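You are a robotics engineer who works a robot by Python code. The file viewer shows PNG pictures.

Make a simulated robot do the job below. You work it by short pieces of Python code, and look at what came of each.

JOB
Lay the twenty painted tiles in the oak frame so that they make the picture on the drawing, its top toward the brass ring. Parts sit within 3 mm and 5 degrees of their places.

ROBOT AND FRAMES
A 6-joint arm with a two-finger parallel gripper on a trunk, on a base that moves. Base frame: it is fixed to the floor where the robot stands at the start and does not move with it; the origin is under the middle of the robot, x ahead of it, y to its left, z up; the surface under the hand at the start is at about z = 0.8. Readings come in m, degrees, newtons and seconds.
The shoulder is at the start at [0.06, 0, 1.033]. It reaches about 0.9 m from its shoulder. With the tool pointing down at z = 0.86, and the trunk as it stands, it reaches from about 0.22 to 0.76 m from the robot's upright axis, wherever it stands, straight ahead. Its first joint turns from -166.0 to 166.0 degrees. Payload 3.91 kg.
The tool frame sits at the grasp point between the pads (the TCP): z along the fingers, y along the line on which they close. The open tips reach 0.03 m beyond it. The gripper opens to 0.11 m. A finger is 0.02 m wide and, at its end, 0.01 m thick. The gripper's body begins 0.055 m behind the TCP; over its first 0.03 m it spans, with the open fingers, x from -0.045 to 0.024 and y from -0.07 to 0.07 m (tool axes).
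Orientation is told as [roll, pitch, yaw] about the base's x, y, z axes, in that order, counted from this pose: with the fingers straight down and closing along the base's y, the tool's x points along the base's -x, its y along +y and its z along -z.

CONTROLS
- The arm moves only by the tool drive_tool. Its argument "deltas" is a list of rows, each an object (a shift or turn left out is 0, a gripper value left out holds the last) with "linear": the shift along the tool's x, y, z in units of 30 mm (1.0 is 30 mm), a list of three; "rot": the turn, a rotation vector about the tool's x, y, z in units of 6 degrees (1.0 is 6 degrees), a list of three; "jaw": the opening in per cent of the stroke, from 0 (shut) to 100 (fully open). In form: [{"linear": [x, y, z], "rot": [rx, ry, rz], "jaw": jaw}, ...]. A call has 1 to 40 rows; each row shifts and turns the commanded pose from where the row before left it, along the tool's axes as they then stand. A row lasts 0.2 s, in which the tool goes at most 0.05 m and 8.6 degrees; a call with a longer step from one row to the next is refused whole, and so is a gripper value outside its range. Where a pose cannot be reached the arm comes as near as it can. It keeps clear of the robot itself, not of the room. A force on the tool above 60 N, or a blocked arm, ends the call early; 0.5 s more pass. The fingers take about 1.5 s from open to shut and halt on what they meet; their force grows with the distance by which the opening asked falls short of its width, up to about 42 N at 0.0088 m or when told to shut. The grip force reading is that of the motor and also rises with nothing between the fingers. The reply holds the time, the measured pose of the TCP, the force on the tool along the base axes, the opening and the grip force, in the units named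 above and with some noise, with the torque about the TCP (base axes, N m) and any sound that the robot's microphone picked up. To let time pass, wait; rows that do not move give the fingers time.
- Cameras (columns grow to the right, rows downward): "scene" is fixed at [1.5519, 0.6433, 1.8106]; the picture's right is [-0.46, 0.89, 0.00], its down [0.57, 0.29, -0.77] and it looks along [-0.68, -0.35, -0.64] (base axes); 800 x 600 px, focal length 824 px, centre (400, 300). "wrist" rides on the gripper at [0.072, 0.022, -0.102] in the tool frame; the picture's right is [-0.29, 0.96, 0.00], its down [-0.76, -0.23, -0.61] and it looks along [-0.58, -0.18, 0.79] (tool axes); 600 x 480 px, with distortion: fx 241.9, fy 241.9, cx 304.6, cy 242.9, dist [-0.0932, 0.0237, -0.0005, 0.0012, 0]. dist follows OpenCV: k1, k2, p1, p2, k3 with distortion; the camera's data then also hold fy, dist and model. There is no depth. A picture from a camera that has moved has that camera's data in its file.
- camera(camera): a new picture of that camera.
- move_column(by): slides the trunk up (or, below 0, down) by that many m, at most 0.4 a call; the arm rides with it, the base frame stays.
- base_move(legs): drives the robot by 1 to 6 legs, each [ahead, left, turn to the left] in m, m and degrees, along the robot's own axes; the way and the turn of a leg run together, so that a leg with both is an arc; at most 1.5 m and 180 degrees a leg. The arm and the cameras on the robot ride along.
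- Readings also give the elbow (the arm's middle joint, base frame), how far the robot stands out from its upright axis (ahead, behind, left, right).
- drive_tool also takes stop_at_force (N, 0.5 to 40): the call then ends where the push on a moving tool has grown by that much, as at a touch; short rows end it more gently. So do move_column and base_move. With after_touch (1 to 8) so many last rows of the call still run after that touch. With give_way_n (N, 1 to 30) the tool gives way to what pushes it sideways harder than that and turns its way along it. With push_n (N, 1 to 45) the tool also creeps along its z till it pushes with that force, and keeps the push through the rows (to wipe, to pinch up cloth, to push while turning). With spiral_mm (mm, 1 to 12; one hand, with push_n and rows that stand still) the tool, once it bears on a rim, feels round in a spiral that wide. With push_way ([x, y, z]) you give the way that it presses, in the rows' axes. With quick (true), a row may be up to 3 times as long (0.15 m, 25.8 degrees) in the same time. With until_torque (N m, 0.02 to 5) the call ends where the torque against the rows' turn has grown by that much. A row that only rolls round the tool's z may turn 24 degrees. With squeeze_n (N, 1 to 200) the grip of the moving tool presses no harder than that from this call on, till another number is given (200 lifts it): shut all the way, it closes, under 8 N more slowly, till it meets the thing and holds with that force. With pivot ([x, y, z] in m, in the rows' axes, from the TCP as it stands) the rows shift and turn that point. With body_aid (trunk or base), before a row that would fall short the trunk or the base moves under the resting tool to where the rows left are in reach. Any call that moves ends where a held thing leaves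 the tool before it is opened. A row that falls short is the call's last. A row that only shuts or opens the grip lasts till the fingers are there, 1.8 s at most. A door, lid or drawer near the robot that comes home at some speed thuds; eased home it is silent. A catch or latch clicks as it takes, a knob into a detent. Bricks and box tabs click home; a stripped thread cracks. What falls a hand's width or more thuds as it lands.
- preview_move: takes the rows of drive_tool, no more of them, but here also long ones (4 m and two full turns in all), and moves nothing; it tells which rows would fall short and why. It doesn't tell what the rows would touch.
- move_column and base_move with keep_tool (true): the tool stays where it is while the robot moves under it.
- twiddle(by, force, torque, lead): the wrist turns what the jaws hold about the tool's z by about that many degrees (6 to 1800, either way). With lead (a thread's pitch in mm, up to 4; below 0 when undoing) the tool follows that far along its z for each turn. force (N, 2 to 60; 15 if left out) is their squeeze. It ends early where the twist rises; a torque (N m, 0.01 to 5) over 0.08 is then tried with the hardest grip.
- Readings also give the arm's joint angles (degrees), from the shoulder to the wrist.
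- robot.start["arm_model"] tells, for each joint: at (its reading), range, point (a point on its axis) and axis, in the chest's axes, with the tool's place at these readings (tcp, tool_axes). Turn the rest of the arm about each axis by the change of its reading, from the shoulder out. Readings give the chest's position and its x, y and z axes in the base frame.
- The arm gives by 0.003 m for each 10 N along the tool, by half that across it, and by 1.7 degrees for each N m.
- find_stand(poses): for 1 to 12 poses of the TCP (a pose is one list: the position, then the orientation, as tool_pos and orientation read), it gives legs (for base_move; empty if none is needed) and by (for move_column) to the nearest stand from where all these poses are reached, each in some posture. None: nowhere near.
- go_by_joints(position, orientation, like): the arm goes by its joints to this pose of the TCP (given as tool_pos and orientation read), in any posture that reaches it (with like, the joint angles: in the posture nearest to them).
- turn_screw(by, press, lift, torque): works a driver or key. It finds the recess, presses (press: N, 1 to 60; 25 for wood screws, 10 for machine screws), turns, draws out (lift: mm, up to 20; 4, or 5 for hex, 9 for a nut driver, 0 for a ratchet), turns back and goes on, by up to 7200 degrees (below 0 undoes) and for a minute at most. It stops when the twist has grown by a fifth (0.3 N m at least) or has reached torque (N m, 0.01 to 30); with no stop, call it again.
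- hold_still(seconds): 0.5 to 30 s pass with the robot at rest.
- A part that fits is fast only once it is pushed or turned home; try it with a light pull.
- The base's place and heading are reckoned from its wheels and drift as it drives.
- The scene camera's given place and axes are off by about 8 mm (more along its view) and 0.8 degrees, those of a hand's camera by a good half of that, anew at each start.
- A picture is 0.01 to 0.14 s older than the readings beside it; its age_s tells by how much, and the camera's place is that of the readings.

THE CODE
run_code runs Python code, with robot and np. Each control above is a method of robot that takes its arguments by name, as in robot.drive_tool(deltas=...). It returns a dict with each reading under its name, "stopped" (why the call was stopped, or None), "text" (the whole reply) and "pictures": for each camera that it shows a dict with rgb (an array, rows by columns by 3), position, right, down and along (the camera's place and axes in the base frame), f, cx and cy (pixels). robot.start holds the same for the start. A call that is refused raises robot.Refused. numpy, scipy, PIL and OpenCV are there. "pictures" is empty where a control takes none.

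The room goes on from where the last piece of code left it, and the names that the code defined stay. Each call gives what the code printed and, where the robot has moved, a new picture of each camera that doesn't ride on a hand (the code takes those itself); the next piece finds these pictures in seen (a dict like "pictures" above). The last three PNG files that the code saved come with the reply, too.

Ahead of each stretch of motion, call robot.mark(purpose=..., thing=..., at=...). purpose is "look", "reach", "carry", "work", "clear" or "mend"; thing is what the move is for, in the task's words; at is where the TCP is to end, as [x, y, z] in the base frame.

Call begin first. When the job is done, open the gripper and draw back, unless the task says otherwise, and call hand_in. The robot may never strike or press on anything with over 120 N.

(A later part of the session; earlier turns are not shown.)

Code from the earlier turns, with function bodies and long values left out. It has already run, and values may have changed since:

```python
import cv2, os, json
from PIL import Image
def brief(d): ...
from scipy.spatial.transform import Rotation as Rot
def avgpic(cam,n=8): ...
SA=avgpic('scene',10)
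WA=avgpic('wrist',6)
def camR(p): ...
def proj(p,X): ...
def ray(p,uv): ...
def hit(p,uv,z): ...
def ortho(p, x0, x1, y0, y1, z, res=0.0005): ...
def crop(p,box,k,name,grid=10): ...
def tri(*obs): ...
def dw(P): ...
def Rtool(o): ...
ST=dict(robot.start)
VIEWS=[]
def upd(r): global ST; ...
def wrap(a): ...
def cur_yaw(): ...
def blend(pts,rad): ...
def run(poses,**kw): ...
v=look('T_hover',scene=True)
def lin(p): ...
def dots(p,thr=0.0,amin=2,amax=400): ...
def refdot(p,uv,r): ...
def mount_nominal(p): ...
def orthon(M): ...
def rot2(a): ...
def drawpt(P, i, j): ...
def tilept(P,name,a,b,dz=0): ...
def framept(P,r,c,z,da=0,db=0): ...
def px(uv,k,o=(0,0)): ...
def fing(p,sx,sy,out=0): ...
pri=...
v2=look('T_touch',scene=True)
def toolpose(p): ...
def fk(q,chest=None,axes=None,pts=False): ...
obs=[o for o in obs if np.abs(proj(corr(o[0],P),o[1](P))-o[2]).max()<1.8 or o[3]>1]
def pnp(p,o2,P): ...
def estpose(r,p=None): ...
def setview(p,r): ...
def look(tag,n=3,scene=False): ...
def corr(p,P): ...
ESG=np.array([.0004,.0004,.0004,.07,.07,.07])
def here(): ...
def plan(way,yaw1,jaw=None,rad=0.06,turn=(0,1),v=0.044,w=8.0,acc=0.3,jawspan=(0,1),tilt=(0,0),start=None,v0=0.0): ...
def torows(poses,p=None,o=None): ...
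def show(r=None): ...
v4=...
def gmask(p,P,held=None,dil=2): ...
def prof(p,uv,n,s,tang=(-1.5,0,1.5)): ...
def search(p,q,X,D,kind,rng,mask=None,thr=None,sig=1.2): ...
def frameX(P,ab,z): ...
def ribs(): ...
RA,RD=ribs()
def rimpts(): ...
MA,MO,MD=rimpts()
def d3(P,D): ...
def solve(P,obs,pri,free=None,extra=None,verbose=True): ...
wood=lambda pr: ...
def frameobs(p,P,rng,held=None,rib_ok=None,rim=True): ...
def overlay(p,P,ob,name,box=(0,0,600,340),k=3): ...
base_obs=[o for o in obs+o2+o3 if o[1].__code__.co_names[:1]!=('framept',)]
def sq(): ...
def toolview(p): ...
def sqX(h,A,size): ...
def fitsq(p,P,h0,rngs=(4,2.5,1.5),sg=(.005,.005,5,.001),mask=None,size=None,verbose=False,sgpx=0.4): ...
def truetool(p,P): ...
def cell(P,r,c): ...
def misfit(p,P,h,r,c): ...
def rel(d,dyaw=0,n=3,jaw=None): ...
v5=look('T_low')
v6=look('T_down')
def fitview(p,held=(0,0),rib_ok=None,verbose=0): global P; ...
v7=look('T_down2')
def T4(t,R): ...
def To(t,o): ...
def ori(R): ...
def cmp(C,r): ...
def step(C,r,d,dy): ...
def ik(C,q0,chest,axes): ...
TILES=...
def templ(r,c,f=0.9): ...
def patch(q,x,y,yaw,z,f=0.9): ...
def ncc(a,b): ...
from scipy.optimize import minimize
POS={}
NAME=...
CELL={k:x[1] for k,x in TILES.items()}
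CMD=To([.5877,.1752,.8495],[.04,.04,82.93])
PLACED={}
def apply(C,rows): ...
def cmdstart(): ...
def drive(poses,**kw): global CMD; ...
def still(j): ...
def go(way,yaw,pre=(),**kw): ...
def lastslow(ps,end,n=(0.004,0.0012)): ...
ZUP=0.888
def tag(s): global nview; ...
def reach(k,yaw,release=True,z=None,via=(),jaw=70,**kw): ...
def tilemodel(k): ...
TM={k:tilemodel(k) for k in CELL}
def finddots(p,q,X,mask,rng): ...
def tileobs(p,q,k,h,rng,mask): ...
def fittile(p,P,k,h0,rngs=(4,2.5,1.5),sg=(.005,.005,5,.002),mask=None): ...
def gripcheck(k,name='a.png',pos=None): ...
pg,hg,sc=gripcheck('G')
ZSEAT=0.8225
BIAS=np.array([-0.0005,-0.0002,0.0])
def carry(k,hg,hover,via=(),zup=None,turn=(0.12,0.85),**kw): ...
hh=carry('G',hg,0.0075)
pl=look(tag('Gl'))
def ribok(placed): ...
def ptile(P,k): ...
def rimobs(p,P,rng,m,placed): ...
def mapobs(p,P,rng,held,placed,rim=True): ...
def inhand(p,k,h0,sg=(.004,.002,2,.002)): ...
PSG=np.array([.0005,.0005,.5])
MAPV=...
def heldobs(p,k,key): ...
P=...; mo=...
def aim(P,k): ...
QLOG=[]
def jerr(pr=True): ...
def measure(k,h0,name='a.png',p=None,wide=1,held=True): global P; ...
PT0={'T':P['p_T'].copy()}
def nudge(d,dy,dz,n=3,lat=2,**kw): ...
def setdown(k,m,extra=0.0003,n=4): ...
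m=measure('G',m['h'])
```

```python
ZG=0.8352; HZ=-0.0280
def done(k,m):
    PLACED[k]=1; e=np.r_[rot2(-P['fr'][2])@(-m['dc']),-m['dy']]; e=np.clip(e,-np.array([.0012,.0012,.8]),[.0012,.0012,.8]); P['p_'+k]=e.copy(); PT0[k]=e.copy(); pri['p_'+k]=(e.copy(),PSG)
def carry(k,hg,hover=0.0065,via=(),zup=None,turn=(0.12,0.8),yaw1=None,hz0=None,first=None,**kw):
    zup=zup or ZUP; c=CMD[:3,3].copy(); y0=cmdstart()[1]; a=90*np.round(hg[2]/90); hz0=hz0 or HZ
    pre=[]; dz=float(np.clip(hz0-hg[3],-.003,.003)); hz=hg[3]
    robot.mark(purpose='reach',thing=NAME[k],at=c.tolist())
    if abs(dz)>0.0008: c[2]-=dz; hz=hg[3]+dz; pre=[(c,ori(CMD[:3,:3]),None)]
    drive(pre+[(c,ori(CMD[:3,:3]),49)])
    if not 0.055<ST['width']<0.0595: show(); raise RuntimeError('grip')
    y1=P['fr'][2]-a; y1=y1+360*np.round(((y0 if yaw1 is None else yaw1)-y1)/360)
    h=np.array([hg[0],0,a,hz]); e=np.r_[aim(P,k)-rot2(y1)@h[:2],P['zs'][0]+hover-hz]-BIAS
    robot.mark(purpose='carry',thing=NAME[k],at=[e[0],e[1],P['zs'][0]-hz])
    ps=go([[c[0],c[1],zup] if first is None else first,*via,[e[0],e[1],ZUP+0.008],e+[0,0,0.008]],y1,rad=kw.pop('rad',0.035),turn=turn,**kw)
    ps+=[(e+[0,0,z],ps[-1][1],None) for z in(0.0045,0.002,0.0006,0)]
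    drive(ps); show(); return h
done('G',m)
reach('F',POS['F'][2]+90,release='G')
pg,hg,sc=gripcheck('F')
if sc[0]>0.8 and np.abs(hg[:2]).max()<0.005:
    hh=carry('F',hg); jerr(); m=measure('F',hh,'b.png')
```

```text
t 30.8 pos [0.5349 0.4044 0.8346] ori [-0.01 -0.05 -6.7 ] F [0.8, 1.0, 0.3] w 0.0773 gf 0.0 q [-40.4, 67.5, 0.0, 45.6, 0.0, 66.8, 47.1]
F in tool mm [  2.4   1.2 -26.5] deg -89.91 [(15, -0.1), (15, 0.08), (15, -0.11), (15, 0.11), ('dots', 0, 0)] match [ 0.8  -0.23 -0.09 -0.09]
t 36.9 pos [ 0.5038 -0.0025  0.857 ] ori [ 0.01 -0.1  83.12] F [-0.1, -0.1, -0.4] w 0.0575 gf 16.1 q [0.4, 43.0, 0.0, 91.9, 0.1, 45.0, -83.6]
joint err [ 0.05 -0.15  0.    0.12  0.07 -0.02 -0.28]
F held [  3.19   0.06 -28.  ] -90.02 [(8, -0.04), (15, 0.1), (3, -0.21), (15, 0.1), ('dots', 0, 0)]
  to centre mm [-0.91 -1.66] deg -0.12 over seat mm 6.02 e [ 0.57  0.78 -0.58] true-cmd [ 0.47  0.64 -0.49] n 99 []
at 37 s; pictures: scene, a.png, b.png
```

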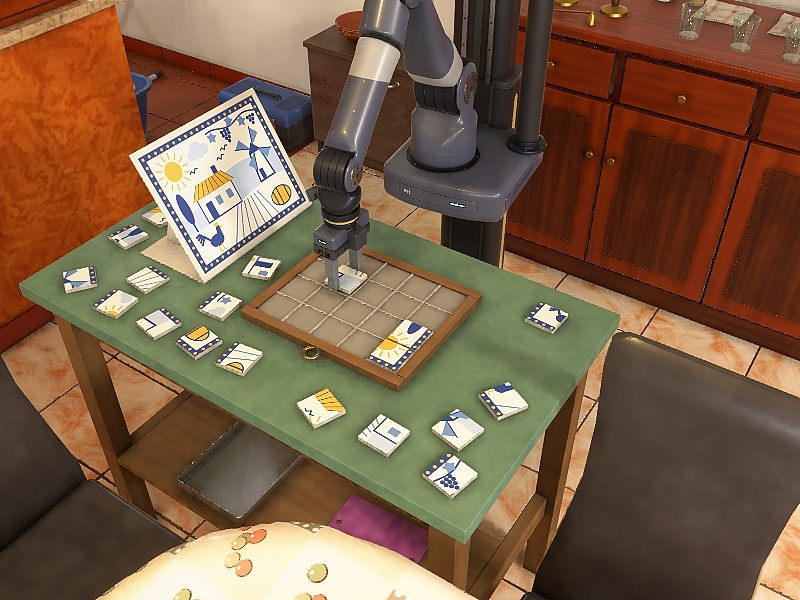

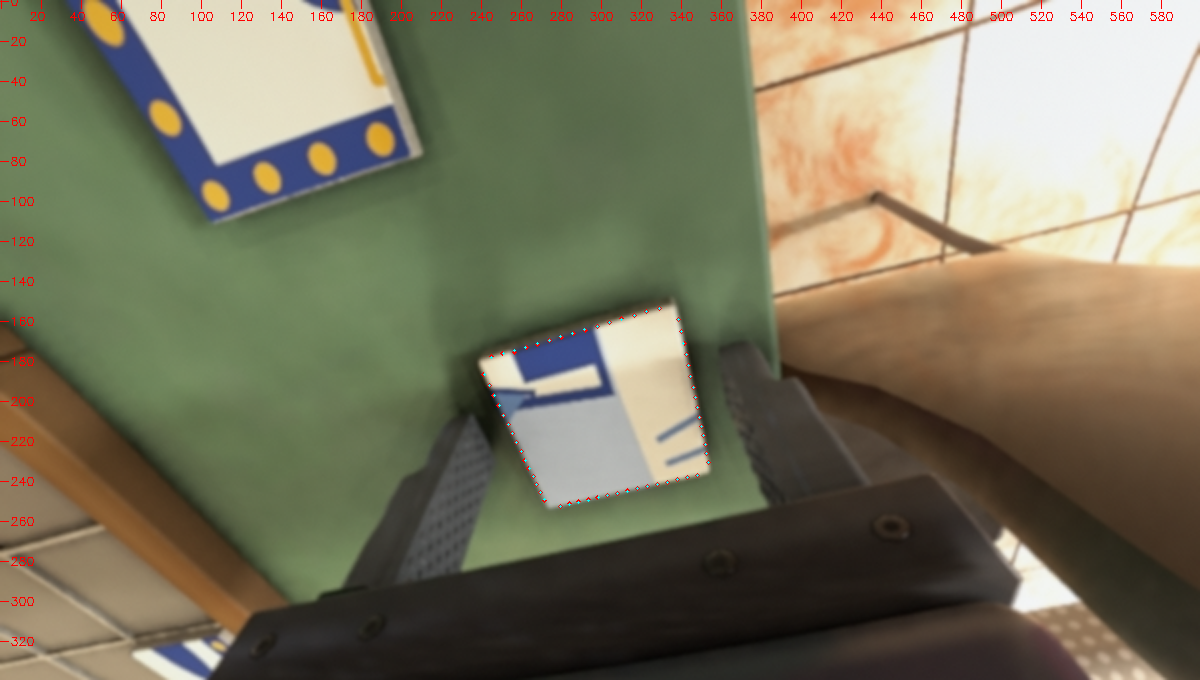

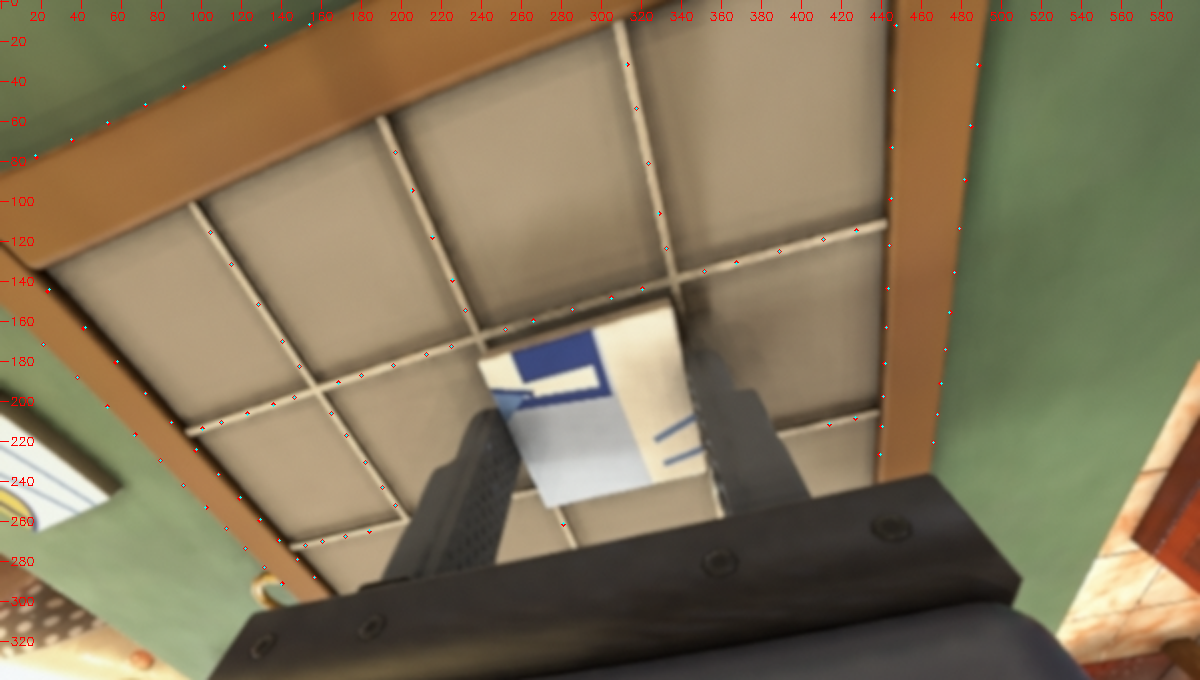

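```python
V={p['tag']:p for p in VIEWS}; print(list(V))
tv=toolview(pg); q=corr(tv,P); A,D,S,_=TM['F']; X=sqX(hg,A,0.058); Dd=np.c_[D@rot2(hg[2]).T,np.zeros(len(D))]
uv=proj(q,X); t=proj(q,X+Dd*.001)-uv; t/=np.linalg.norm(t,axis=1)[:,None]; n=np.stack([t[:,1],-t[:,0]],1)
s=np.arange(-6,6.1,1)
for i in(16,18,28,33,42,47): print(S[i],prof(tv,uv[i:i+1],n[i:i+1],s)[0,:,1].round().astype(int))
for gam in(1,1.5,2.2):
    out=[]
    for tg,k,h0 in[('T_touch','T',[0,0,-90,-.023]),('T_grip','T',[0,0,-90,-.0275]),('T_over','T',[0,0,-90,-.0275]),('Gg2','G',[.002,-.002,0,-.0265]),('Gl3','G',[.002,0,0,-.0265]),(pg['tag'],'F',hg),(m['p']['tag'],'F',m['h'])]:
        p=V[tg]; tv=toolview(p); tv['rgb']=255*(p['rgb']/255)**gam
        h,info,_=fittile(tv,P,k,h0,mask=gmask(tv,P,dil=0),sg=(.005,.005,5,.003))
        print(gam,tg,(h[[0,1,3]]*1000).round(2),round((p['t'][2]+h[3])*1000,2),info)
```

```text
['start', 'T_hover', 'T_touch', 'T_grip', 'T_over', 'T_low', 'T_down', 'T_down2', 'Gg1', 'Gg2', 'Gl3', 'Gl4', 'Gl5', 'Fg6', 'Fl7']
1 [210 210 211 212 210 192 153 114  99 101 105 109 111]
1 [209 210 210 212 211 193 151 109  96  99 103 106 109]
1 [186 187 188 189 188 172 138 111 107 110 112 115 119]
2 [209 208 207 208 205 181 125  65  36  38  44  48  52]
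2 [192 189 186 186 179 159 120  80  69  74  79  83  87]
3 [120 116 112 108 102  93  88  82  75  69  63  59  61]
1 T_touch [  0.5    0.81 -23.07] 806.29 [(15, -0.23), (12, 0.45), (15, -0.2), (15, 0.17), ('dots', 4, 0.05)]
1 T_grip [ -0.07   0.06 -27.6 ] 806.87 [(8, -0.28), (12, 0.29), (4, -0.27), (15, 0.06), ('dots', 4, 0.08)]
1 T_over [  0.22  -0.04 -28.13] 842.1 [(8, -0.32), (12, 0.3), (4, -0.17), (14, 0.02), ('dots', 4, 0.16)]
1 Gg2 [  1.89  -1.86 -26.58] 806.88 [(12, 0.2), (12, -0.05), (15, 0.0), (15, -0.1), ('dots', 6, 0.17)]
1 Gl3 [  2.22  -0.04 -26.11] 830.4 [(12, 0.0), (2, -0.97), (15, 0.1), (7, 0.02), ('dots', 5, 0.1)]
1 Fg6 [  2.4    1.16 -26.44] 808.07 [(15, -0.1), (15, 0.11), (15, -0.08), (15, 0.1), ('dots', 0, 0)]
1 Fl7 [  3.19   0.07 -27.98] 828.65 [(8, -0.07), (15, 0.02), (3, -0.21), (15, 0.17), ('dots', 0, 0)]
1.5 T_touch [  0.78   0.69 -23.49] 805.87 [(15, -0.13), (12, 0.31), (15, -0.09), (15, 0.11), ('dots', 4, 0.08)]
1.5 T_grip [  0.12  -0.04 -27.83] 806.63 [(8, -0.1), (12, 0.15), (4, -0.04), (14, 0.01), ('dots', 4, 0.08)]
1.5 T_over [  0.31  -0.1  -28.21] 842.01 [(8, -0.15), (12, 0.2), (4, -0.05), (14, 0.02), ('dots', 4, 0.16)]
1.5 Gg2 [  2.14  -1.92 -26.89] 806.57 [(12, 0.09), (12, 0.2), (15, 0.01), (15, -0.01), ('dots', 6, 0.16)]
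1.5 Gl3 [  2.36  -0.05 -26.37] 830.14 [(12, 0.01), (2, -0.84), (15, 0.01), (7, 0.11), ('dots', 5, 0.13)]
1.5 Fg6 [  2.78   1.04 -27.12] 807.38 [(15, -0.1), (15, 0.09), (15, -0.02), (15, 0.1), ('dots', 0, 0)]
1.5 Fl7 [  3.34  -0.05 -28.35] 828.28 [(8, -0.04), (15, 0.01), (3, -0.02), (15, 0.02), ('dots', 0, 0)]
2.2 T_touch [  1.12   0.56 -23.96] 805.4 [(15, -0.04), (12, 0.09), (14, 0.02), (15, 0.08), ('dots', 4, 0.11)]
2.2 T_grip [  0.39  -0.13 -28.16] 806.31 [(8, 0.05), (12, 0.0), (4, 0.16), (14, 0.0), ('dots', 4, 0.09)]
2.2 T_over [  0.48  -0.18 -28.37] 841.86 [(8, -0.05), (12, 0.1), (4, 0.06), (14, -0.01), ('dots', 4, 0.14)]
2.2 Gg2 [  2.4   -1.94 -27.16] 806.3 [(12, -0.01), (4, 0.39), (15, -0.01), (15, -0.02), ('dots', 6, 0.17)]
2.2 Gl3 [  2.52  -0.06 -26.63] 829.88 [(12, 0.01), (2, -0.71), (15, 0.01), (7, 0.23), ('dots', 5, 0.19)]
2.2 Fg6 [  3.21   0.92 -27.88] 806.62 [(15, -0.11), (15, 0.11), (15, -0.09), (15, -0.03), ('dots', 0, 0)]
2.2 Fl7 [  3.53  -0.18 -28.8 ] 827.83 [(8, 0.06), (15, -0.02), (3, 0.08), (14, -0.05), ('dots', 0, 0)]
at 37 s; pictures: none, as the robot has not moved
```

```python
import warnings; warnings.filterwarnings('ignore')
def prof(p,uv,n,s,tang=(-1.5,0,1.5)):
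    if 'lin' not in p: p['lin']=((np.clip(p['rgb'],0,255)/255.)**2.2).astype(np.float32)
    t=np.stack([-n[:,1],n[:,0]],1); im=p['lin']; acc=0
    for k in tang:
        g=(uv[:,None]+n[:,None]*s[None,:,None]+k*t[:,None]).astype(np.float32)
        acc=acc+cv2.remap(im,g[...,0],g[...,1],cv2.INTER_CUBIC,borderMode=cv2.BORDER_REPLICATE)
    acc=acc/len(tang); mu=np.maximum(acc[:,np.abs(s)<4].mean((1,2)),0.01)
    return acc*(255/2.2*mu**(1/2.2-1))[:,None,None]
def mapobs(p,P,rng,held,placed,rim=True):
    q=corr(p,P); m=gmask(p,P,held); out=frameobs(p,P,rng,held,ribok(placed),rim=False); used=[]
    if rim: out+=rimobs(p,P,rng,m,placed)
    for k in placed:
        A,D,S,Dt=TM[k]; i,uv,n,j,ud=tileobs(p,q,k,ptile(P,k),min(rng,3),m)
        if len(i)+len(j)<4: continue
        used.append(k)
        if len(i): out.append((p,lambda P,k=k,a=A[i]:sqX(ptile(P,k),a,P['ts'][0]),uv,0.7,n))
        if len(j): out.append((p,lambda P,k=k,a=Dt[j]:sqX(ptile(P,k),a*P['ds'],0.058),ud,0.4))
    return out,used
def sqobs(p,k,fn,mask,rng=2.5):
    q=corr(p,P); A,D,S,Dt=TM[k]; i,uv,n,j,ud=tileobs(p,q,k,fn(P),rng,mask)
    return ([(p,lambda P:sqX(fn(P),A[i],P['ts'][0]),uv,0.5,n)] if len(i) else [])+([(p,lambda P:sqX(fn(P),Dt[j]*P['ds'],0.058),ud,0.3)] if len(j) else [])
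P['ds']=np.array([1.]); pri['ds']=(1,0.01); pri['ts']=(0.0582,0.0006)
P['hF']=m['h'].copy(); pri['hF']=(np.array([0,0,-90,-.027]),np.array([.01,.00015,.1,.01]))
P['G']=POS['G'].copy(); P['F']=POS['F'].copy(); P['H']=POS['H'].copy(); P['S'][2]=POS['S'][2]
keep=[o for o in base_obs if 'drawpt' in o[1].__code__.co_names]+obs[-6:]
for p in VIEWS: pri['e_'+p['tag']]=(0,ESG); P.setdefault('e_'+p['tag'],np.zeros(6))
MAPV=[(v4,(0,0),[]),(v5,(0,0),[]),(v6,(0,0),[]),(v7,(0,0),[]),(V['Gg2'],None,['T']),(V['Gl3'],(-.002,0),['T']),(V['Gl4'],(-.002,0),['T']),(V['Gl5'],(-.002,0),['T']),(v,None,[]),(WA,None,[]),(V['Fl7'],(-.003,0),[])]
LOOSE=[(WA,'T'),(v,'T'),(v2,'T'),(v,'S'),(v2,'S'),(V['Gg2'],'G'),(V['Gg2'],'H'),(V['Fg6'],'F'),(V['Fg6'],'H')]
P['zt']=np.array([0.8065])
for rng in(4,2.5,2):
    mo=frameobs(SA,P,1.5,rim=False)
    for p,held,pla in MAPV: mo+=mapobs(p,P,rng,held,pla)[0]
    for p,k,key in[(v4,'T','hT'),(V['Gl3'],'G','hG'),(V['Fl7'],'F','hF')]:
        tv=toolview(p); mo+=sqobs(tv,k,lambda P,key=key:P[key],gmask(tv,P,dil=0),2)
    for p,k in LOOSE: mo+=sqobs(p,k,lambda P,k=k:np.r_[P[k],P['zt']],gmask(p,P,dil=1),rng+1)
    for k in'TGH':
        fn=lambda P,k=k:np.r_[P[k],P['zt']]; Dt=TM[k][3]; U=np.array([refdot(SA,u,1.5) for u in proj(corr(SA,P),sqX(fn(P),Dt,0.058))])
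        mo.append((SA,lambda P,fn=fn,Dt=Dt:sqX(fn(P),Dt*P['ds'],0.058),U,0.4))
    free=[k for k in P if k not in('Td','z0','p_G','e_Gg1','e_T_grip')]
    P=solve(P,keep+mo,pri,free=free,verbose=2 if rng==2 else 0)
```

```text
rms 0.69 med 0.24 2232
sc [-0.0044  0.0096  0.0231 -0.0582 -0.381  -0.6927] +- [0.0019 0.0018 0.0015 0.0633 0.0714 0.044 ]
wc [ 0.0033  0.0032 -0.0005 -0.0014 -0.2071  0.5785] +- [0.0001 0.0004 0.0006 0.0418 0.037  0.0416]
dr [ 0.5829 -0.3767  1.0274 -0.1773 -2.6561  1.537 ] +- [0.0004 0.0005 0.0007 0.0013 0.0015 0.0019]
dp [0.0153 0.0067] +- [0.     0.0001]
T [ 0.3285 -0.1492  0.1377] +- [0.0003 0.0002 0.1194]
S [  0.523   -0.1778 100.4686] +- [0.0004 0.0003 0.2042]
ts [0.0574] +- [0.0001]
zt [0.8075] +- [0.0007]
fr [ 0.5419  0.0567 -7.1081] +- [0.0002 0.0002 0.0476]
pitch [0.0614] +- [0.0001]
zr [0.816] +- [0.0006]
zrim [0.8169] +- [0.0007]
fw [0.0094] +- [0.0004]
e_start [ 0.0002 -0.0002 -0.0004 -0.0497 -0.018   0.0252] +- [0.0003 0.0003 0.0004 0.0565 0.0556 0.0468]
e_T_hover [-0.0004  0.0001  0.0002  0.0206  0.0153 -0.0156] +- [0.0003 0.0002 0.0002 0.0582 0.0473 0.0437]
e_T_touch [-0.0003 -0.0005  0.001  -0.034  -0.0298  0.0186] +- [0.0003 0.0002 0.0002 0.0642 0.0479 0.0449]
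e_T_over [ 0.0003  0.0001  0.0001 -0.0139 -0.0132 -0.0193] +- [0.0002 0.0002 0.0002 0.0627 0.0535 0.0396]
rw [0.0002 0.0187] +- [0.0001 0.0001]
e_T_low [ 0.0004  0.0001 -0.0001  0.0089 -0.0083  0.0149] +- [0.0002 0.0002 0.0002 0.0607 0.0522 0.0386]
e_T_down [ 0.0001  0.0006  0.0001  0.0153  0.0044 -0.025 ] +- [0.0002 0.0002 0.0002 0.0622 0.0516 0.0391]
e_T_down2 [-0.     -0.0002 -0.0004  0.002   0.0543 -0.0144] +- [0.0002 0.0002 0.0002 0.0625 0.0579 0.0391]
zs [0.8222] +- [0.0007]
p_T [-0.0005  0.0005  0.3374] +- [0.0001 0.0001 0.0924]
e_Gg2 [ 0.0004 -0.0007  0.0003  0.0388 -0.1002  0.0048] +- [0.0003 0.0003 0.0002 0.0672 0.0775 0.0615]
e_Gl3 [ 0.     -0.     -0.0003  0.0196  0.0059 -0.0445] +- [0.0002 0.0002 0.0002 0.0476 0.0588 0.0374]
hT [ -0.0003  -0.0001 -89.9494  -0.0273] +- [0.0003 0.0001 0.0898 0.0007]
hG [ 0.0018 -0.     -0.0832 -0.0256] +- [0.0003 0.0001 0.099  0.0007]
e_Gl4 [-0.0006  0.0001  0.      0.0014  0.0502  0.0179] +- [0.0002 0.0002 0.0002 0.0469 0.0661 0.0367]
e_Gl5 [ 0.0001  0.0003  0.0002  0.0075  0.0144 -0.0015] +- [0.0002 0.0002 0.0002 0.0477 0.0596 0.0369]
e_Fl7 [ 0.0003  0.0005 -0.0005  0.0021  0.089  -0.0006] +- [0.0002 0.0003 0.0002 0.0622 0.0642 0.0418]
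ds [0.9903] +- [0.002]
hF [  0.0028  -0.     -90.0147  -0.0277] +- [0.0003 0.0001 0.0903 0.0007]
G [ 0.5431  0.2896 75.075 ] +- [0.0003 0.0003 0.1544]
F [  0.5363   0.4043 -96.6163] +- [0.0004 0.0004 0.1961]
H [  0.4202   0.3686 168.9583] +- [0.0004 0.0004 0.2017]
e_Fg6 [-0.0013 -0.0006 -0.     -0.0067 -0.0103  0.0251] +- [0.0004 0.0004 0.0002 0.0676 0.0637 0.0719]
at 37 s; pictures: none, as the robot has not moved
```

```python
for k in TM:
    A,D,S,Dt=TM[k]; TM[k]=(A*P['ts'][0]/0.058,D,S,Dt*P['ds'][0])
TS=P['ts'][0]; P['ts']=np.array([0.058]); P['ds']=np.array([1.]); PT0['T']=P['p_T'].copy(); ZT=0.8075; HZ=-0.0279; ZG=0.8355
SC=corr(SA,P)
for k,(_,(r,c)) in TILES.items():
    if k=='Q': continue
    tp=templ(r,c); s=minimize(lambda x:-ncc(patch(SC,x[0]/1000,x[1]/1000,x[2],ZT),tp),POS[k]*[1000,1000,1],method='Powell')
    POS[k]=np.array([s.x[0]/1000,s.x[1]/1000,wrap(s.x[2])])
print({k:(POS[k]-P[k]).round(4) for k in 'TSGFH'})
for k in 'SH': POS[k]=P[k].copy()
def seat(k,m,stop=0.0,name='b.png'):
    """fine correction on the way down, then down to the seat (or to `stop` above it)"""
    if np.linalg.norm(m['d'])>0.00045 or abs(m['dy'])>0.5:
        nudge(m['d']*0.85,m['dy'],min(0,max(0.0056,stop+0.0018)-m['over']),n=2,lat=1); m=measure(k,m['h'],None); jerr()
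        if np.linalg.norm(m['d'])>0.0009: print('still off'); return m,False
    d=m['d']*0.7 if np.linalg.norm(m['d'])>0.0003 else m['d']*0
    nudge(d,m['dy'] if abs(m['dy'])>0.35 else 0,stop-m['over']-(0.0002 if stop==0 else 0),n=4 if stop==0 else 2,lat=1,stop_at_force=3.5); show()
    m=measure(k,m['h'],name); return m,True
m=measure('F',P['hF'],p=m['p'],name=None)
m,ok=seat('F',m)
```

```text
{'T': array([-0.0011, -0.0008, -0.1844]), 'S': array([ 0.0001, -0.0003,  0.1968]), 'G': array([-0.0005, -0.0006,  0.1793]), 'F': array([-0.0011, -0.0008, -0.0741]), 'H': array([ 0.001 , -0.0004,  0.2187])}
F held [  2.76  -0.1  -27.77] -90.1 [(8, 0.07), (15, -0.01), (3, 0.08), (14, -0.05), ('dots', 0, 0)]
  to centre mm [-0.76 -1.25] deg -0.13 over seat mm 6.08 e [ 0.26  0.54 -0.54] true-cmd [ 0.16  0.4  -0.45] n 98 []
F held [  2.76  -0.09 -27.78] -90.12 [(7, 0.18), (15, -0.01), (3, 0.11), (14, -0.05), ('dots', 0, 0)]
  to centre mm [ 0.44 -0.51] deg -0.11 over seat mm 5.32 e [ 0.88  0.45 -0.23] true-cmd [-0.41  0.71 -0.73] n 94 []
joint err [ 0.01 -0.15  0.    0.28  0.17 -0.09 -0.36]
t 38.6 pos [ 0.5031 -0.0042  0.8507] ori [ 0.   -0.1  83.19] F [-0.3, 0.2, -1.0] w 0.0575 gf 15.7 q [0.6, 43.7, 0.0, 92.1, 0.1, 44.1, -83.9]
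F held [  2.79  -0.14 -27.78] -90.11 [(7, 0.09), (15, 0.01), (3, 0.03), (15, -0.01), ('dots', 0, 0)]
  to centre mm [-0.32  0.38] deg -0.14 over seat mm -0.28 e [ 0.67  0.89 -0.6 ] true-cmd [ 0.    0.16 -0.8 ] n 91 []
at 39 s; pictures: scene, b.png
```

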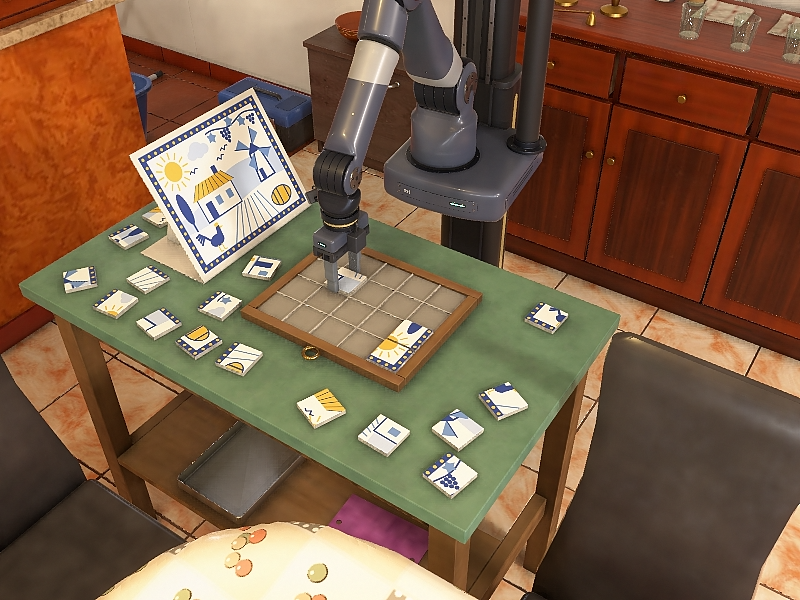

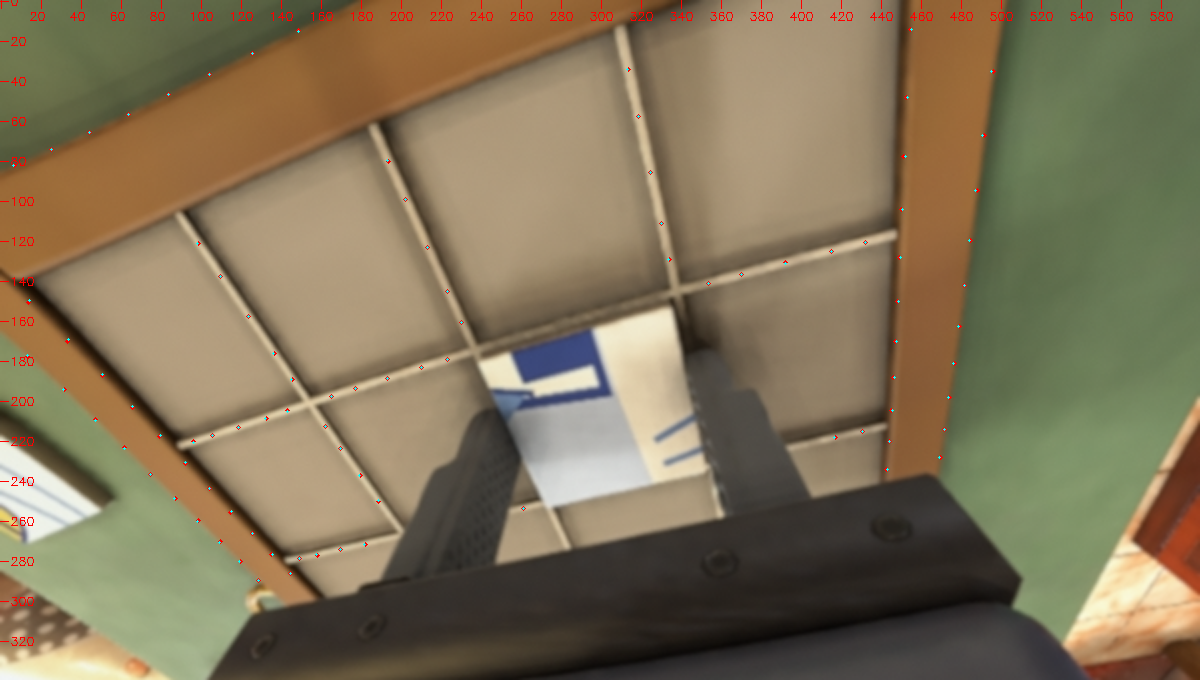

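```python
def seat(k,m,stop=0.0,name='b.png'):
    if np.linalg.norm(m['d'])>0.00075 or abs(m['dy'])>0.6:
        nudge(m['d']*0.8,m['dy'],min(0,max(0.0054,stop+0.0016)-m['over']),n=2,lat=1); m=measure(k,m['h'],None); jerr(False)
        if np.linalg.norm(m['d'])>0.0012: print('still off'); return m,False
    d=m['d']*0.5
    nudge(d,m['dy'] if abs(m['dy'])>0.35 else 0,stop-m['over']-(0.0001 if stop==0 else 0),n=4 if stop==0 else 2,lat=1,stop_at_force=3.5); show()
    m=measure(k,m['h'],name); return m,m['over']<max(stop+0.0008,0.0025) and np.linalg.norm(m['dc'])<0.0015
def fetch(k,yg,yp,prev,hover=0.0068,stop=0.0,hz0=None,rk={},ck={},thr=0.7):
    global m,hg,pg
    yg=yg+(POS[k][2]-yg+45)%90-45
    reach(k,yg,release=prev,**rk); pg,hg,sc=gripcheck(k)
    if not(sc[0]>thr and np.abs(hg[:2]).max()<0.007 and abs((hg[2]+45)%90-45)<4): print('CHECK'); return False
    hh=carry(k,hg,hover=hover,yaw1=yp,hz0=hz0,**ck); jerr(); m=measure(k,hh,'b.png')
    if np.linalg.norm(m['d'])>0.004: print('CHECK'); return False
    m,ok=seat(k,m,stop)
    if ok: done(k,m)
    print('seated' if ok else 'NOT SEATED'); return ok
done('F',m); BIAS=np.array([-0.0003,0.0003,-0.0003])
fetch('H',79,-97,'F')
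```

```text
t 42.7 pos [0.4187 0.3685 0.8335] ori [-0.    0.32 79.19] F [-0.4, -0.3, -0.2] w 0.0772 gf 0.0 q [-45.7, 53.2, 0.0, 76.1, -0.2, 50.9, -33.4]
H in tool mm [  1.4  -1.  -27. ] deg 89.94 [(15, -0.15), (12, 0.39), (12, -0.09), (13, 0.09), ('dots', 6, 0.31)] match [0.93 0.42 0.37 0.43]
t 50.6 pos [0.4643 0.1921 0.856 ] ori [ -0.17  -0.21 -96.7 ] F [0.1, 0.4, -0.4] w 0.0573 gf 16.1 q [-25.3, 43.5, 0.0, 90.8, 0.0, 45.9, 122.0]
joint err [-0.17  0.1   0.    0.08 -0.03  0.09 -0.22]
H held [  0.31   0.12 -29.33] 89.99 [(3, 0.1), (12, -0.1), (7, 0.2), (14, -0.0), ('dots', 4, 0.23)]
  to centre mm [ 0.13 -2.38] deg -0.25 over seat mm 5.27 e [0.93 0.43 0.83] true-cmd [-0.23  1.16 -0.4 ] n 129 ['T', 'G']
H held [  0.31   0.15 -29.32] 89.98 [(4, -0.14), (12, -0.09), (7, 0.19), (14, 0.01), ('dots', 4, 0.25)]
  to centre mm [ 0.9  -0.81] deg 0.26 over seat mm 5.44 e [0.81 0.19 0.73] true-cmd [-0.8   1.19 -0.25] n 129 ['T', 'G']
t 52.4 pos [0.4645 0.1909 0.8511] ori [ -0.18  -0.21 -97.12] F [0.2, -1.6, 0.2] w 0.0573 gf 16.0 q [-25.2, 44.1, 0.0, 90.9, -0.1, 45.2, 122.4]
H held [  0.39   0.11 -29.43] 90.0 [(3, -0.01), (12, -0.09), (7, 0.22), (14, 0.0), ('dots', 4, 0.22)]
  to centre mm [ 0.26 -0.73] deg 0.19 over seat mm 0.1 e [0.78 0.24 1.  ] true-cmd [-0.43  1.35  0.06] n 125 ['T', 'G']
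seated
at 52 s; pictures: scene, a.png, b.png
```

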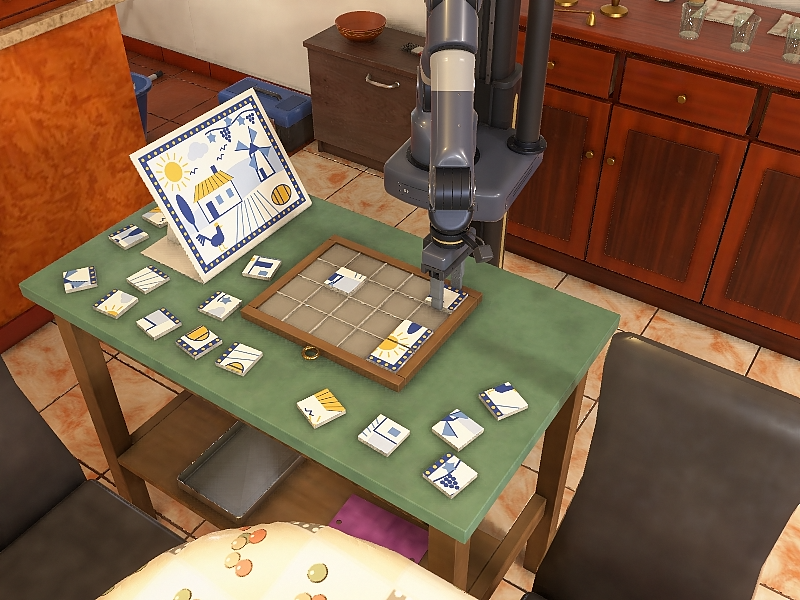

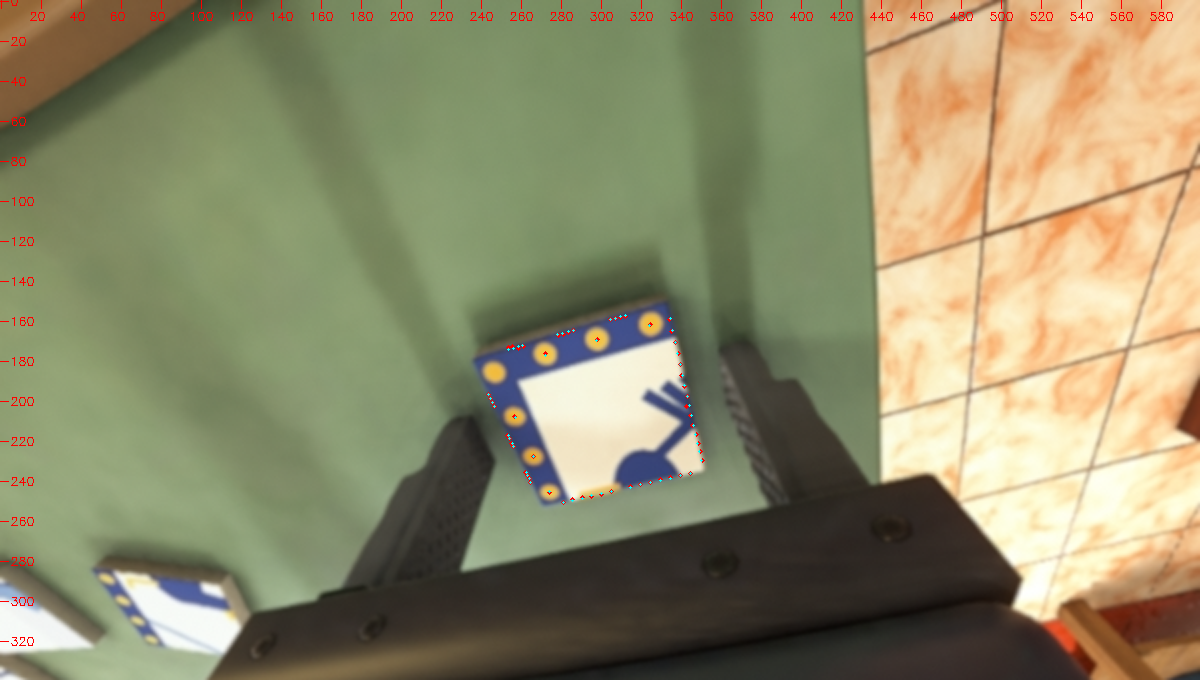

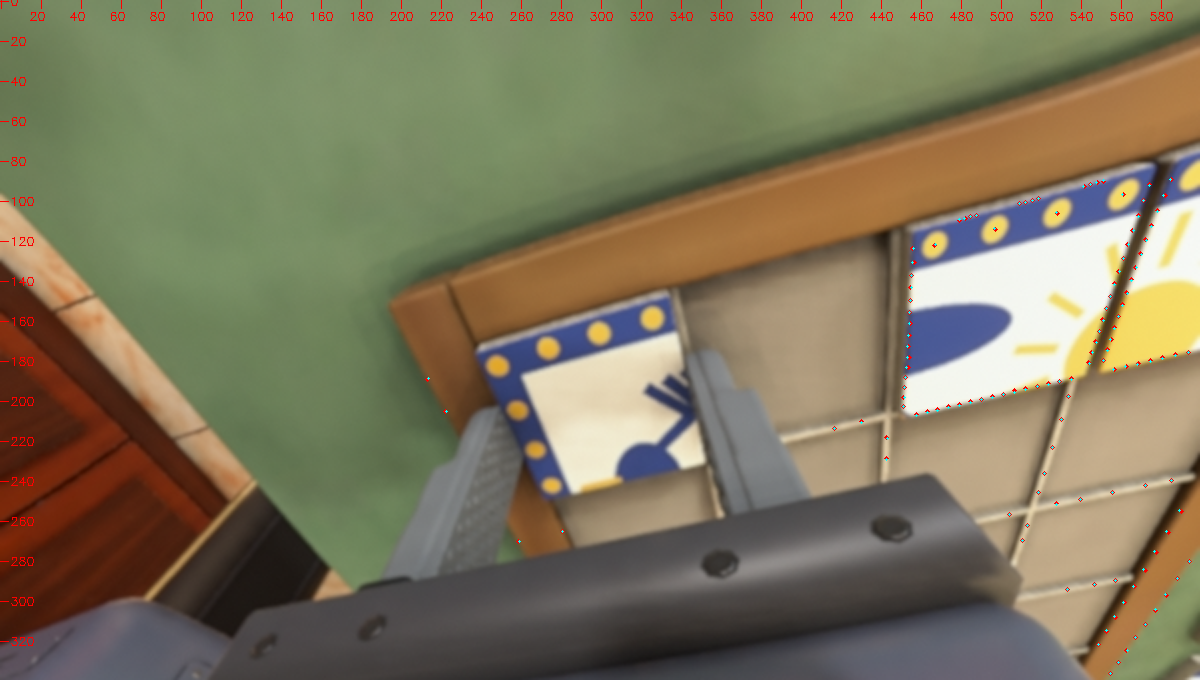

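```python
def reach(k,yaw,release=True,z=None,via=(),jaw=70,zup=None,first=None,last=None,turn=(0.1,0.8),rad=0.035,**kw):
    g=np.r_[POS[k][:2],ZG if z is None else z]; c=CMD[:3,3]; zup=zup or ZUP
    if release:
        robot.mark(purpose='clear',thing=NAME[release],at=c.tolist())
        drive([still(61)])
    robot.mark(purpose='reach',thing=NAME[k],at=g.tolist())
    way=([[c[0],c[1],zup]] if first is None else first)+list(via)+([[g[0],g[1],zup]] if last is None else last)+[g+[0,0,0.005]]
    ps=go(way,yaw,jaw=jaw,jawspan=(0.15,1),rad=rad,turn=turn,**kw)
    ps+=[(g+[0,0,z_],ps[-1][1],jaw) for z_ in(0.0015,0)]; drive(ps); show()
def close(k,hg,hz0=None):
    c=CMD[:3,3].copy(); hz0=hz0 or HZ
    lag=np.clip(estpose(ST)[0][2]-c[2]+0.0004,-.002,.002); dz=float(np.clip(hz0-(hg[3]+0.5*lag),-.004,.004)); pre=[]
    if abs(dz)>0.0009: c[2]-=dz*0.8; pre=[(c,ori(CMD[:3,:3]),None)]
    robot.mark(purpose='reach',thing=NAME[k],at=c.tolist())
    drive(pre+[(c,ori(CMD[:3,:3]),49)])
    if not 0.055<ST['width']<0.0595: show(); raise RuntimeError('grip')
    p=look(tag(k+'c')); h,info,_=inhand(p,k,[hg[0],0,90*np.round(hg[2]/90),hz0],sg=(.004,.0003,.3,.002))
    print(k,'closed',(h[[0,1,3]]*1000).round(2),h[2].round(2),'w',ST['width'],'gf',ST['gripper_force'])
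    if h[3]<-0.0299: raise RuntimeError('shallow grip')
    return h
def carry(k,h,hover=0.0065,via=(),zup=None,turn=(0.12,0.8),yaw1=None,first=None,last=None,**kw):
    zup=zup or ZUP; c=CMD[:3,3].copy(); y0=cmdstart()[1]; hz=h[3]
    y1=P['fr'][2]-90*np.round(h[2]/90); y1=y1+360*np.round(((y0 if yaw1 is None else yaw1)-y1)/360)
    e=np.r_[aim(P,k)-rot2(y1)@[h[0],0],P['zs'][0]+hover-hz]-BIAS
    robot.mark(purpose='carry',thing=NAME[k],at=[e[0],e[1],P['zs'][0]-hz])
    ps=go(([[c[0],c[1],zup]] if first is None else first)+list(via)+[[e[0],e[1],last or ZUP+0.008],e+[0,0,0.008]],y1,rad=kw.pop('rad',0.035),turn=turn,**kw)
    ps+=[(e+[0,0,z],ps[-1][1],None) for z in(0.0045,0.002,0.0006,0)]
    drive(ps); show(); return h
def finish(k,yp,hover=0.0068,stop=0.0,hz0=None,ck={},wide=1):
    global m,hh
    hh=close(k,hg,hz0); carry(k,hh,hover=hover,yaw1=yp,**ck); jerr(); m=measure(k,hh,'b.png',wide=wide)
    if np.linalg.norm(m['d'])>0.004: print('CHECK'); return False
    m,ok=seat(k,m,stop)
    if ok: done(k,m)
    print('seated' if ok else 'NOT SEATED'); return ok
def fetch(k,yg,yp,prev,hover=0.0068,stop=0.0,hz0=None,rk={},ck={},thr=0.7):
    global m,hg,pg
    yg=yg+(POS[k][2]-yg+45)%90-45
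    reach(k,yg,release=prev,**rk); pg,hg,sc=gripcheck(k)
    if not(sc[0]>thr and np.abs(hg[:2]).max()<0.007 and abs((hg[2]+45)%90-45)<4): print('CHECK'); return False
    return finish(k,yp,hover,stop,hz0,ck)
BIAS=np.array([-0.0006,0.0005,-0.0003])
fetch('N',-94,-7,'H')
```

```text
t 56.8 pos [ 0.6552 -0.1841  0.8343] ori [ -0.13   0.11 -94.43] F [0.1, 0.0, 0.2] w 0.0776 gf 0.0 q [17.2, 67.4, 0.0, 45.9, 0.1, 66.8, 77.2]
N in tool mm [  0.6   0.1 -27.1] deg -0.54 [(12, 0.05), (15, -0.01), (15, -0.1), (13, 0.12), ('dots', 4, 0.22)] match [ 0.89 -0.04 -0.34 -0.1 ]
N closed [ -0.14   0.22 -27.17] -0.47 w 0.0572 gf 16.1
t 62.7 pos [0.6338 0.0456 0.8553] ori [-0.1  -0.1  -7.13] F [0.2, 0.3, -0.1] w 0.0572 gf 16.1 q [-4.6, 58.5, 0.0, 60.2, -0.1, 61.2, 11.8]
joint err [-0.12  0.03  0.    0.19 -0.13 -0.24  0.22]
N held [  0.25   0.17 -27.52] -0.56 [(12, 0.11), (4, -0.2), (15, 0.11), (8, -0.02), ('dots', 4, 0.12)]
  to centre mm [-1.47 -0.95] deg 0.64 over seat mm 6.11 e [0.25 0.47 0.45] true-cmd [ 0.02  1.44 -0.63] n 212 ['T', 'G', 'F']
N held [  0.31   0.13 -27.66] -0.56 [(12, 0.1), (4, -0.15), (15, 0.1), (8, 0.01), ('dots', 4, 0.13)]
  to centre mm [-0.82 -0.64] deg -0.17 over seat mm 4.82 e [0.28 0.61 0.84] true-cmd [ 0.26  2.01 -1.08] n 207 ['T', 'G', 'F']
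t 64.6 pos [0.6321 0.0443 0.8495] ori [-0.25  0.12 -6.37] F [-0.3, -1.3, -0.8] w 0.0572 gf 16.4 q [-4.5, 58.9, 0.0, 60.6, -0.2, 60.6, 11.0]
N held [  0.33   0.09 -27.69] -0.52 [(12, 0.1), (4, -0.08), (15, 0.08), (6, 0.02), ('dots', 4, 0.13)]
  to centre mm [ 0.18 -0.16] deg -0.23 over seat mm -0.08 e [0.46 1.   0.27] true-cmd [-0.52  1.91 -1.02] n 191 ['T', 'G', 'F']
seated
at 65 s; pictures: scene, a.png, b.png
```

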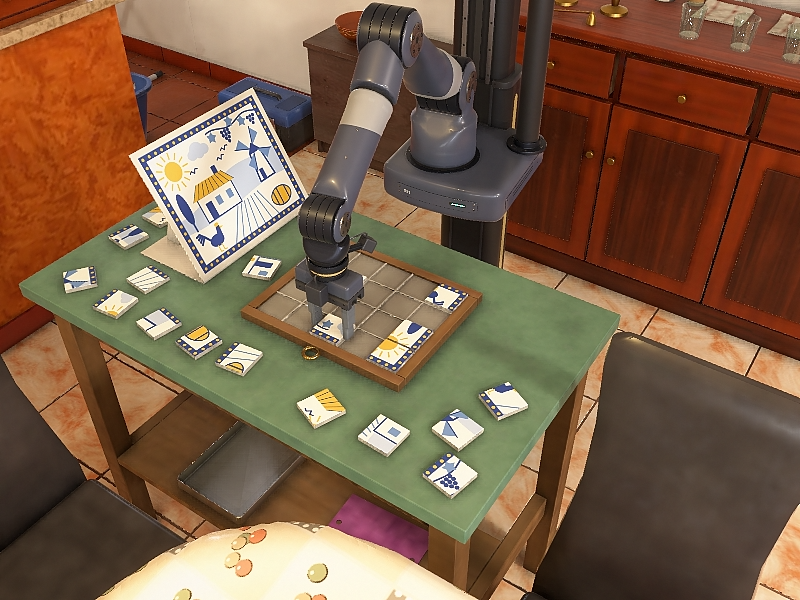

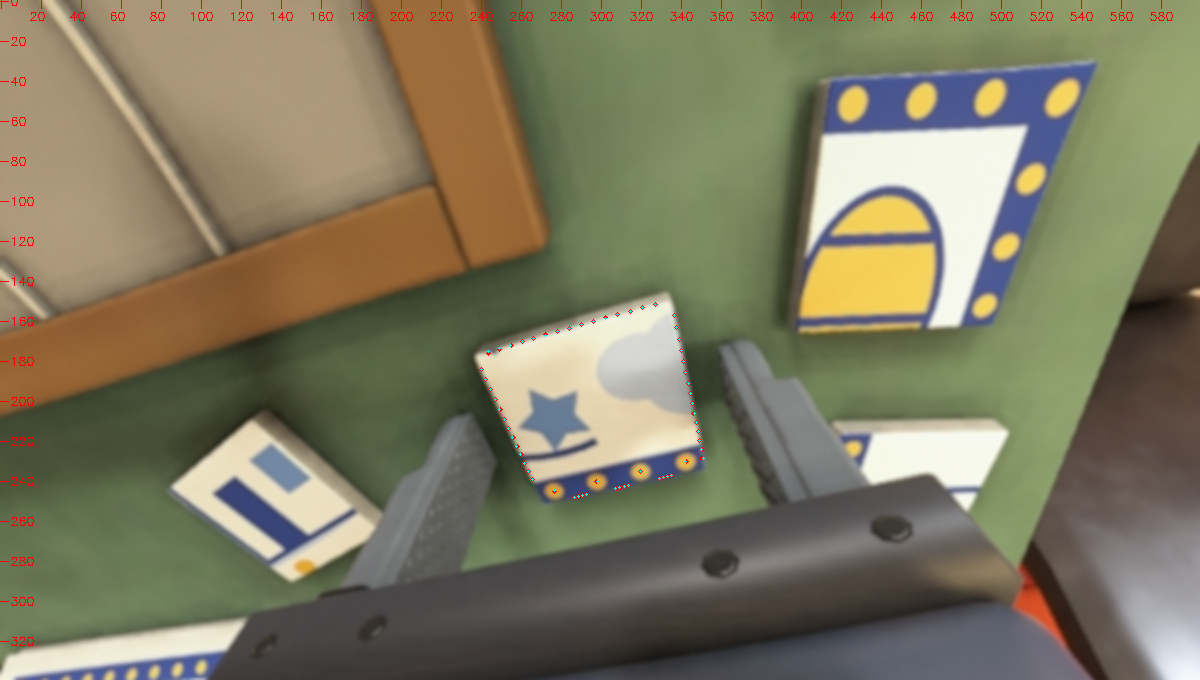

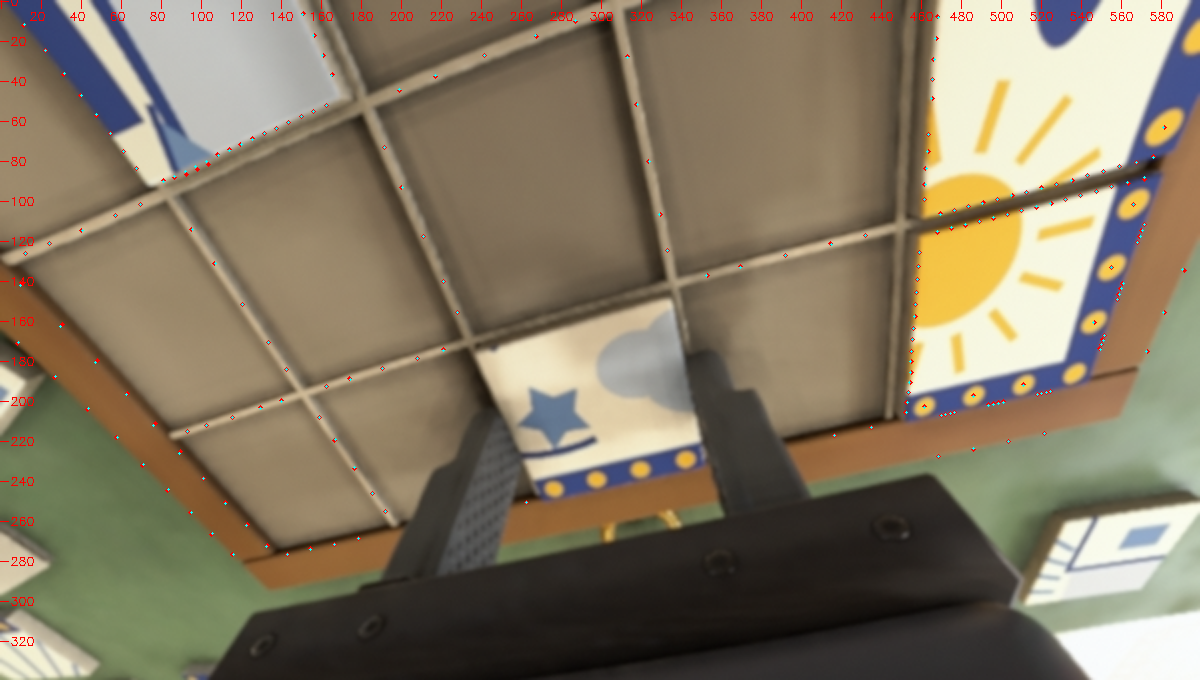

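```python
SC=corr(SA,P)
for z in(0.85,0.867,0.88): print('chest',z,[hit(SC,uv,z).round(3) for uv in [(384,164),(392,170),(500,197),(507,193),(543,153)]])
print('chest bottom',[hit(SC,uv,z).round(3) for z in(0.78,0.80,0.82) for uv in [(497,221)]])
WC=corr(WA,P)
print('right leg',[hit(WC,uv,0).round(3) for uv in [(256,99),(257,110),(247,101)]],'left leg',[hit(WC,uv,0).round(3) for uv in [(457,69),(456,80)]],hit(SC,(534,572),0).round(3),hit(SC,(523,566),0).round(3))
print('table',[hit(SC,uv,0.8).round(3) for uv in [(19,285),(619,316),(466,534)]],hit(WC,(115,152),0.8).round(3))
for z in(0.25,0.28,0.31): print('shelf',z,hit(SC,(545,498),z).round(3),hit(SC,(470,530),z).round(3),hit(SC,(498,541),z).round(3))
DR=Rot.from_rotvec(P['dr'][3:]).as_matrix(); DO=P['dr'][:3]
def ondraw(q,uv):
    d=ray(q,np.array(uv,float)); t=((DO-q['position'])@DR[:,2])/(d@DR[:,2]); X=q['position']+d*t; return (DR.T@(X-DO)).round(4),X.round(3)
for uv in[(129,154.5),(252.5,87),(311.5,202),(203.5,283)]: print(ondraw(SC,uv))
print('plate',hit(SC,(140.5,252.5),0.802).round(3),hit(WC,(192,157),0.802).round(3),'strut',hit(SC,(167,238),0.802).round(3),hit(SC,(175,245),0.802).round(3))
print('R corners',[hit(WC,uv,ZT).round(4) for uv in [(156.5,207.5),(187.5,204),(166,227)]])
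print('Q corners',[hit(SC,px(uv,7,(120,80)),ZT).round(4) for uv in [(152,950),(277,1020),(235,900),(325,990)]])
o=ortho(WC,0.3,0.46,-0.56,-0.38,ZT,0.0004); o2_=ortho(SC,0.40,0.62,-0.56,-0.38,ZT,0.0004)
Image.fromarray(np.vstack([o2_,o])).save('o.png')
```

```text
chest 0.85 [array([ 0.14 , -0.105,  0.85 ]), array([ 0.155, -0.078,  0.85 ]), array([0.153, 0.173, 0.85 ]), array([0.132, 0.181, 0.85 ]), array([-0.058,  0.195,  0.85 ])]
chest 0.867 [array([ 0.166, -0.091,  0.867]), array([ 0.18 , -0.065,  0.867]), array([0.178, 0.181, 0.867]), array([0.158, 0.189, 0.867]), array([-0.029,  0.203,  0.867])]
chest 0.88 [array([ 0.185, -0.081,  0.88 ]), array([ 0.199, -0.055,  0.88 ]), array([0.198, 0.188, 0.88 ]), array([0.177, 0.195, 0.88 ]), array([-0.007,  0.209,  0.88 ])]
chest bottom [array([0.14 , 0.167, 0.78 ]), array([0.168, 0.176, 0.8  ]), array([0.196, 0.185, 0.82 ])]
right leg [array([ 0.256, -0.424,  0.   ]), array([ 0.297, -0.436,  0.   ]), array([ 0.252, -0.464,  0.   ])] left leg [array([0.369, 0.403, 0.   ]), array([0.408, 0.401, 0.   ])] [0.412 0.427 0.   ] [0.409 0.397 0.   ]
table [array([ 0.77 , -0.568,  0.8  ]), array([0.355, 0.486, 0.8  ]), array([0.904, 0.415, 0.8  ])] [ 0.216 -0.497  0.8  ]
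shelf 0.25 [0.382 0.416 0.25 ] [0.535 0.297 0.25 ] [0.534 0.362 0.25 ]
shelf 0.28 [0.405 0.42  0.28 ] [0.555 0.304 0.28 ] [0.554 0.367 0.28 ]
shelf 0.31 [0.428 0.425 0.31 ] [0.574 0.31  0.31 ] [0.573 0.372 0.31 ]
(array([-0.0109, -0.0128,  0.    ]), array([ 0.593, -0.384,  1.038]))
(array([ 0.3187, -0.0116,  0.    ]), array([ 0.266, -0.34 ,  1.038]))
(array([ 0.3183,  0.2558, -0.    ]), array([ 0.284, -0.208,  0.806]))
(array([-0.0128,  0.2585,  0.    ]), array([ 0.613, -0.251,  0.803]))
plate [ 0.587 -0.425  0.802] [ 0.26  -0.383  0.802] strut [ 0.524 -0.409  0.802] [ 0.536 -0.379  0.802]
R corners [array([ 0.3162, -0.4864,  0.8075]), array([ 0.3265, -0.4296,  0.8075]), array([ 0.3555, -0.4945,  0.8075])]
Q corners [array([ 0.4878, -0.5048,  0.8075]), array([ 0.5007, -0.4469,  0.8075]), array([ 0.4552, -0.4999,  0.8075]), array([ 0.4818, -0.4441,  0.8075])]
at 65 s; pictures: o.png
```

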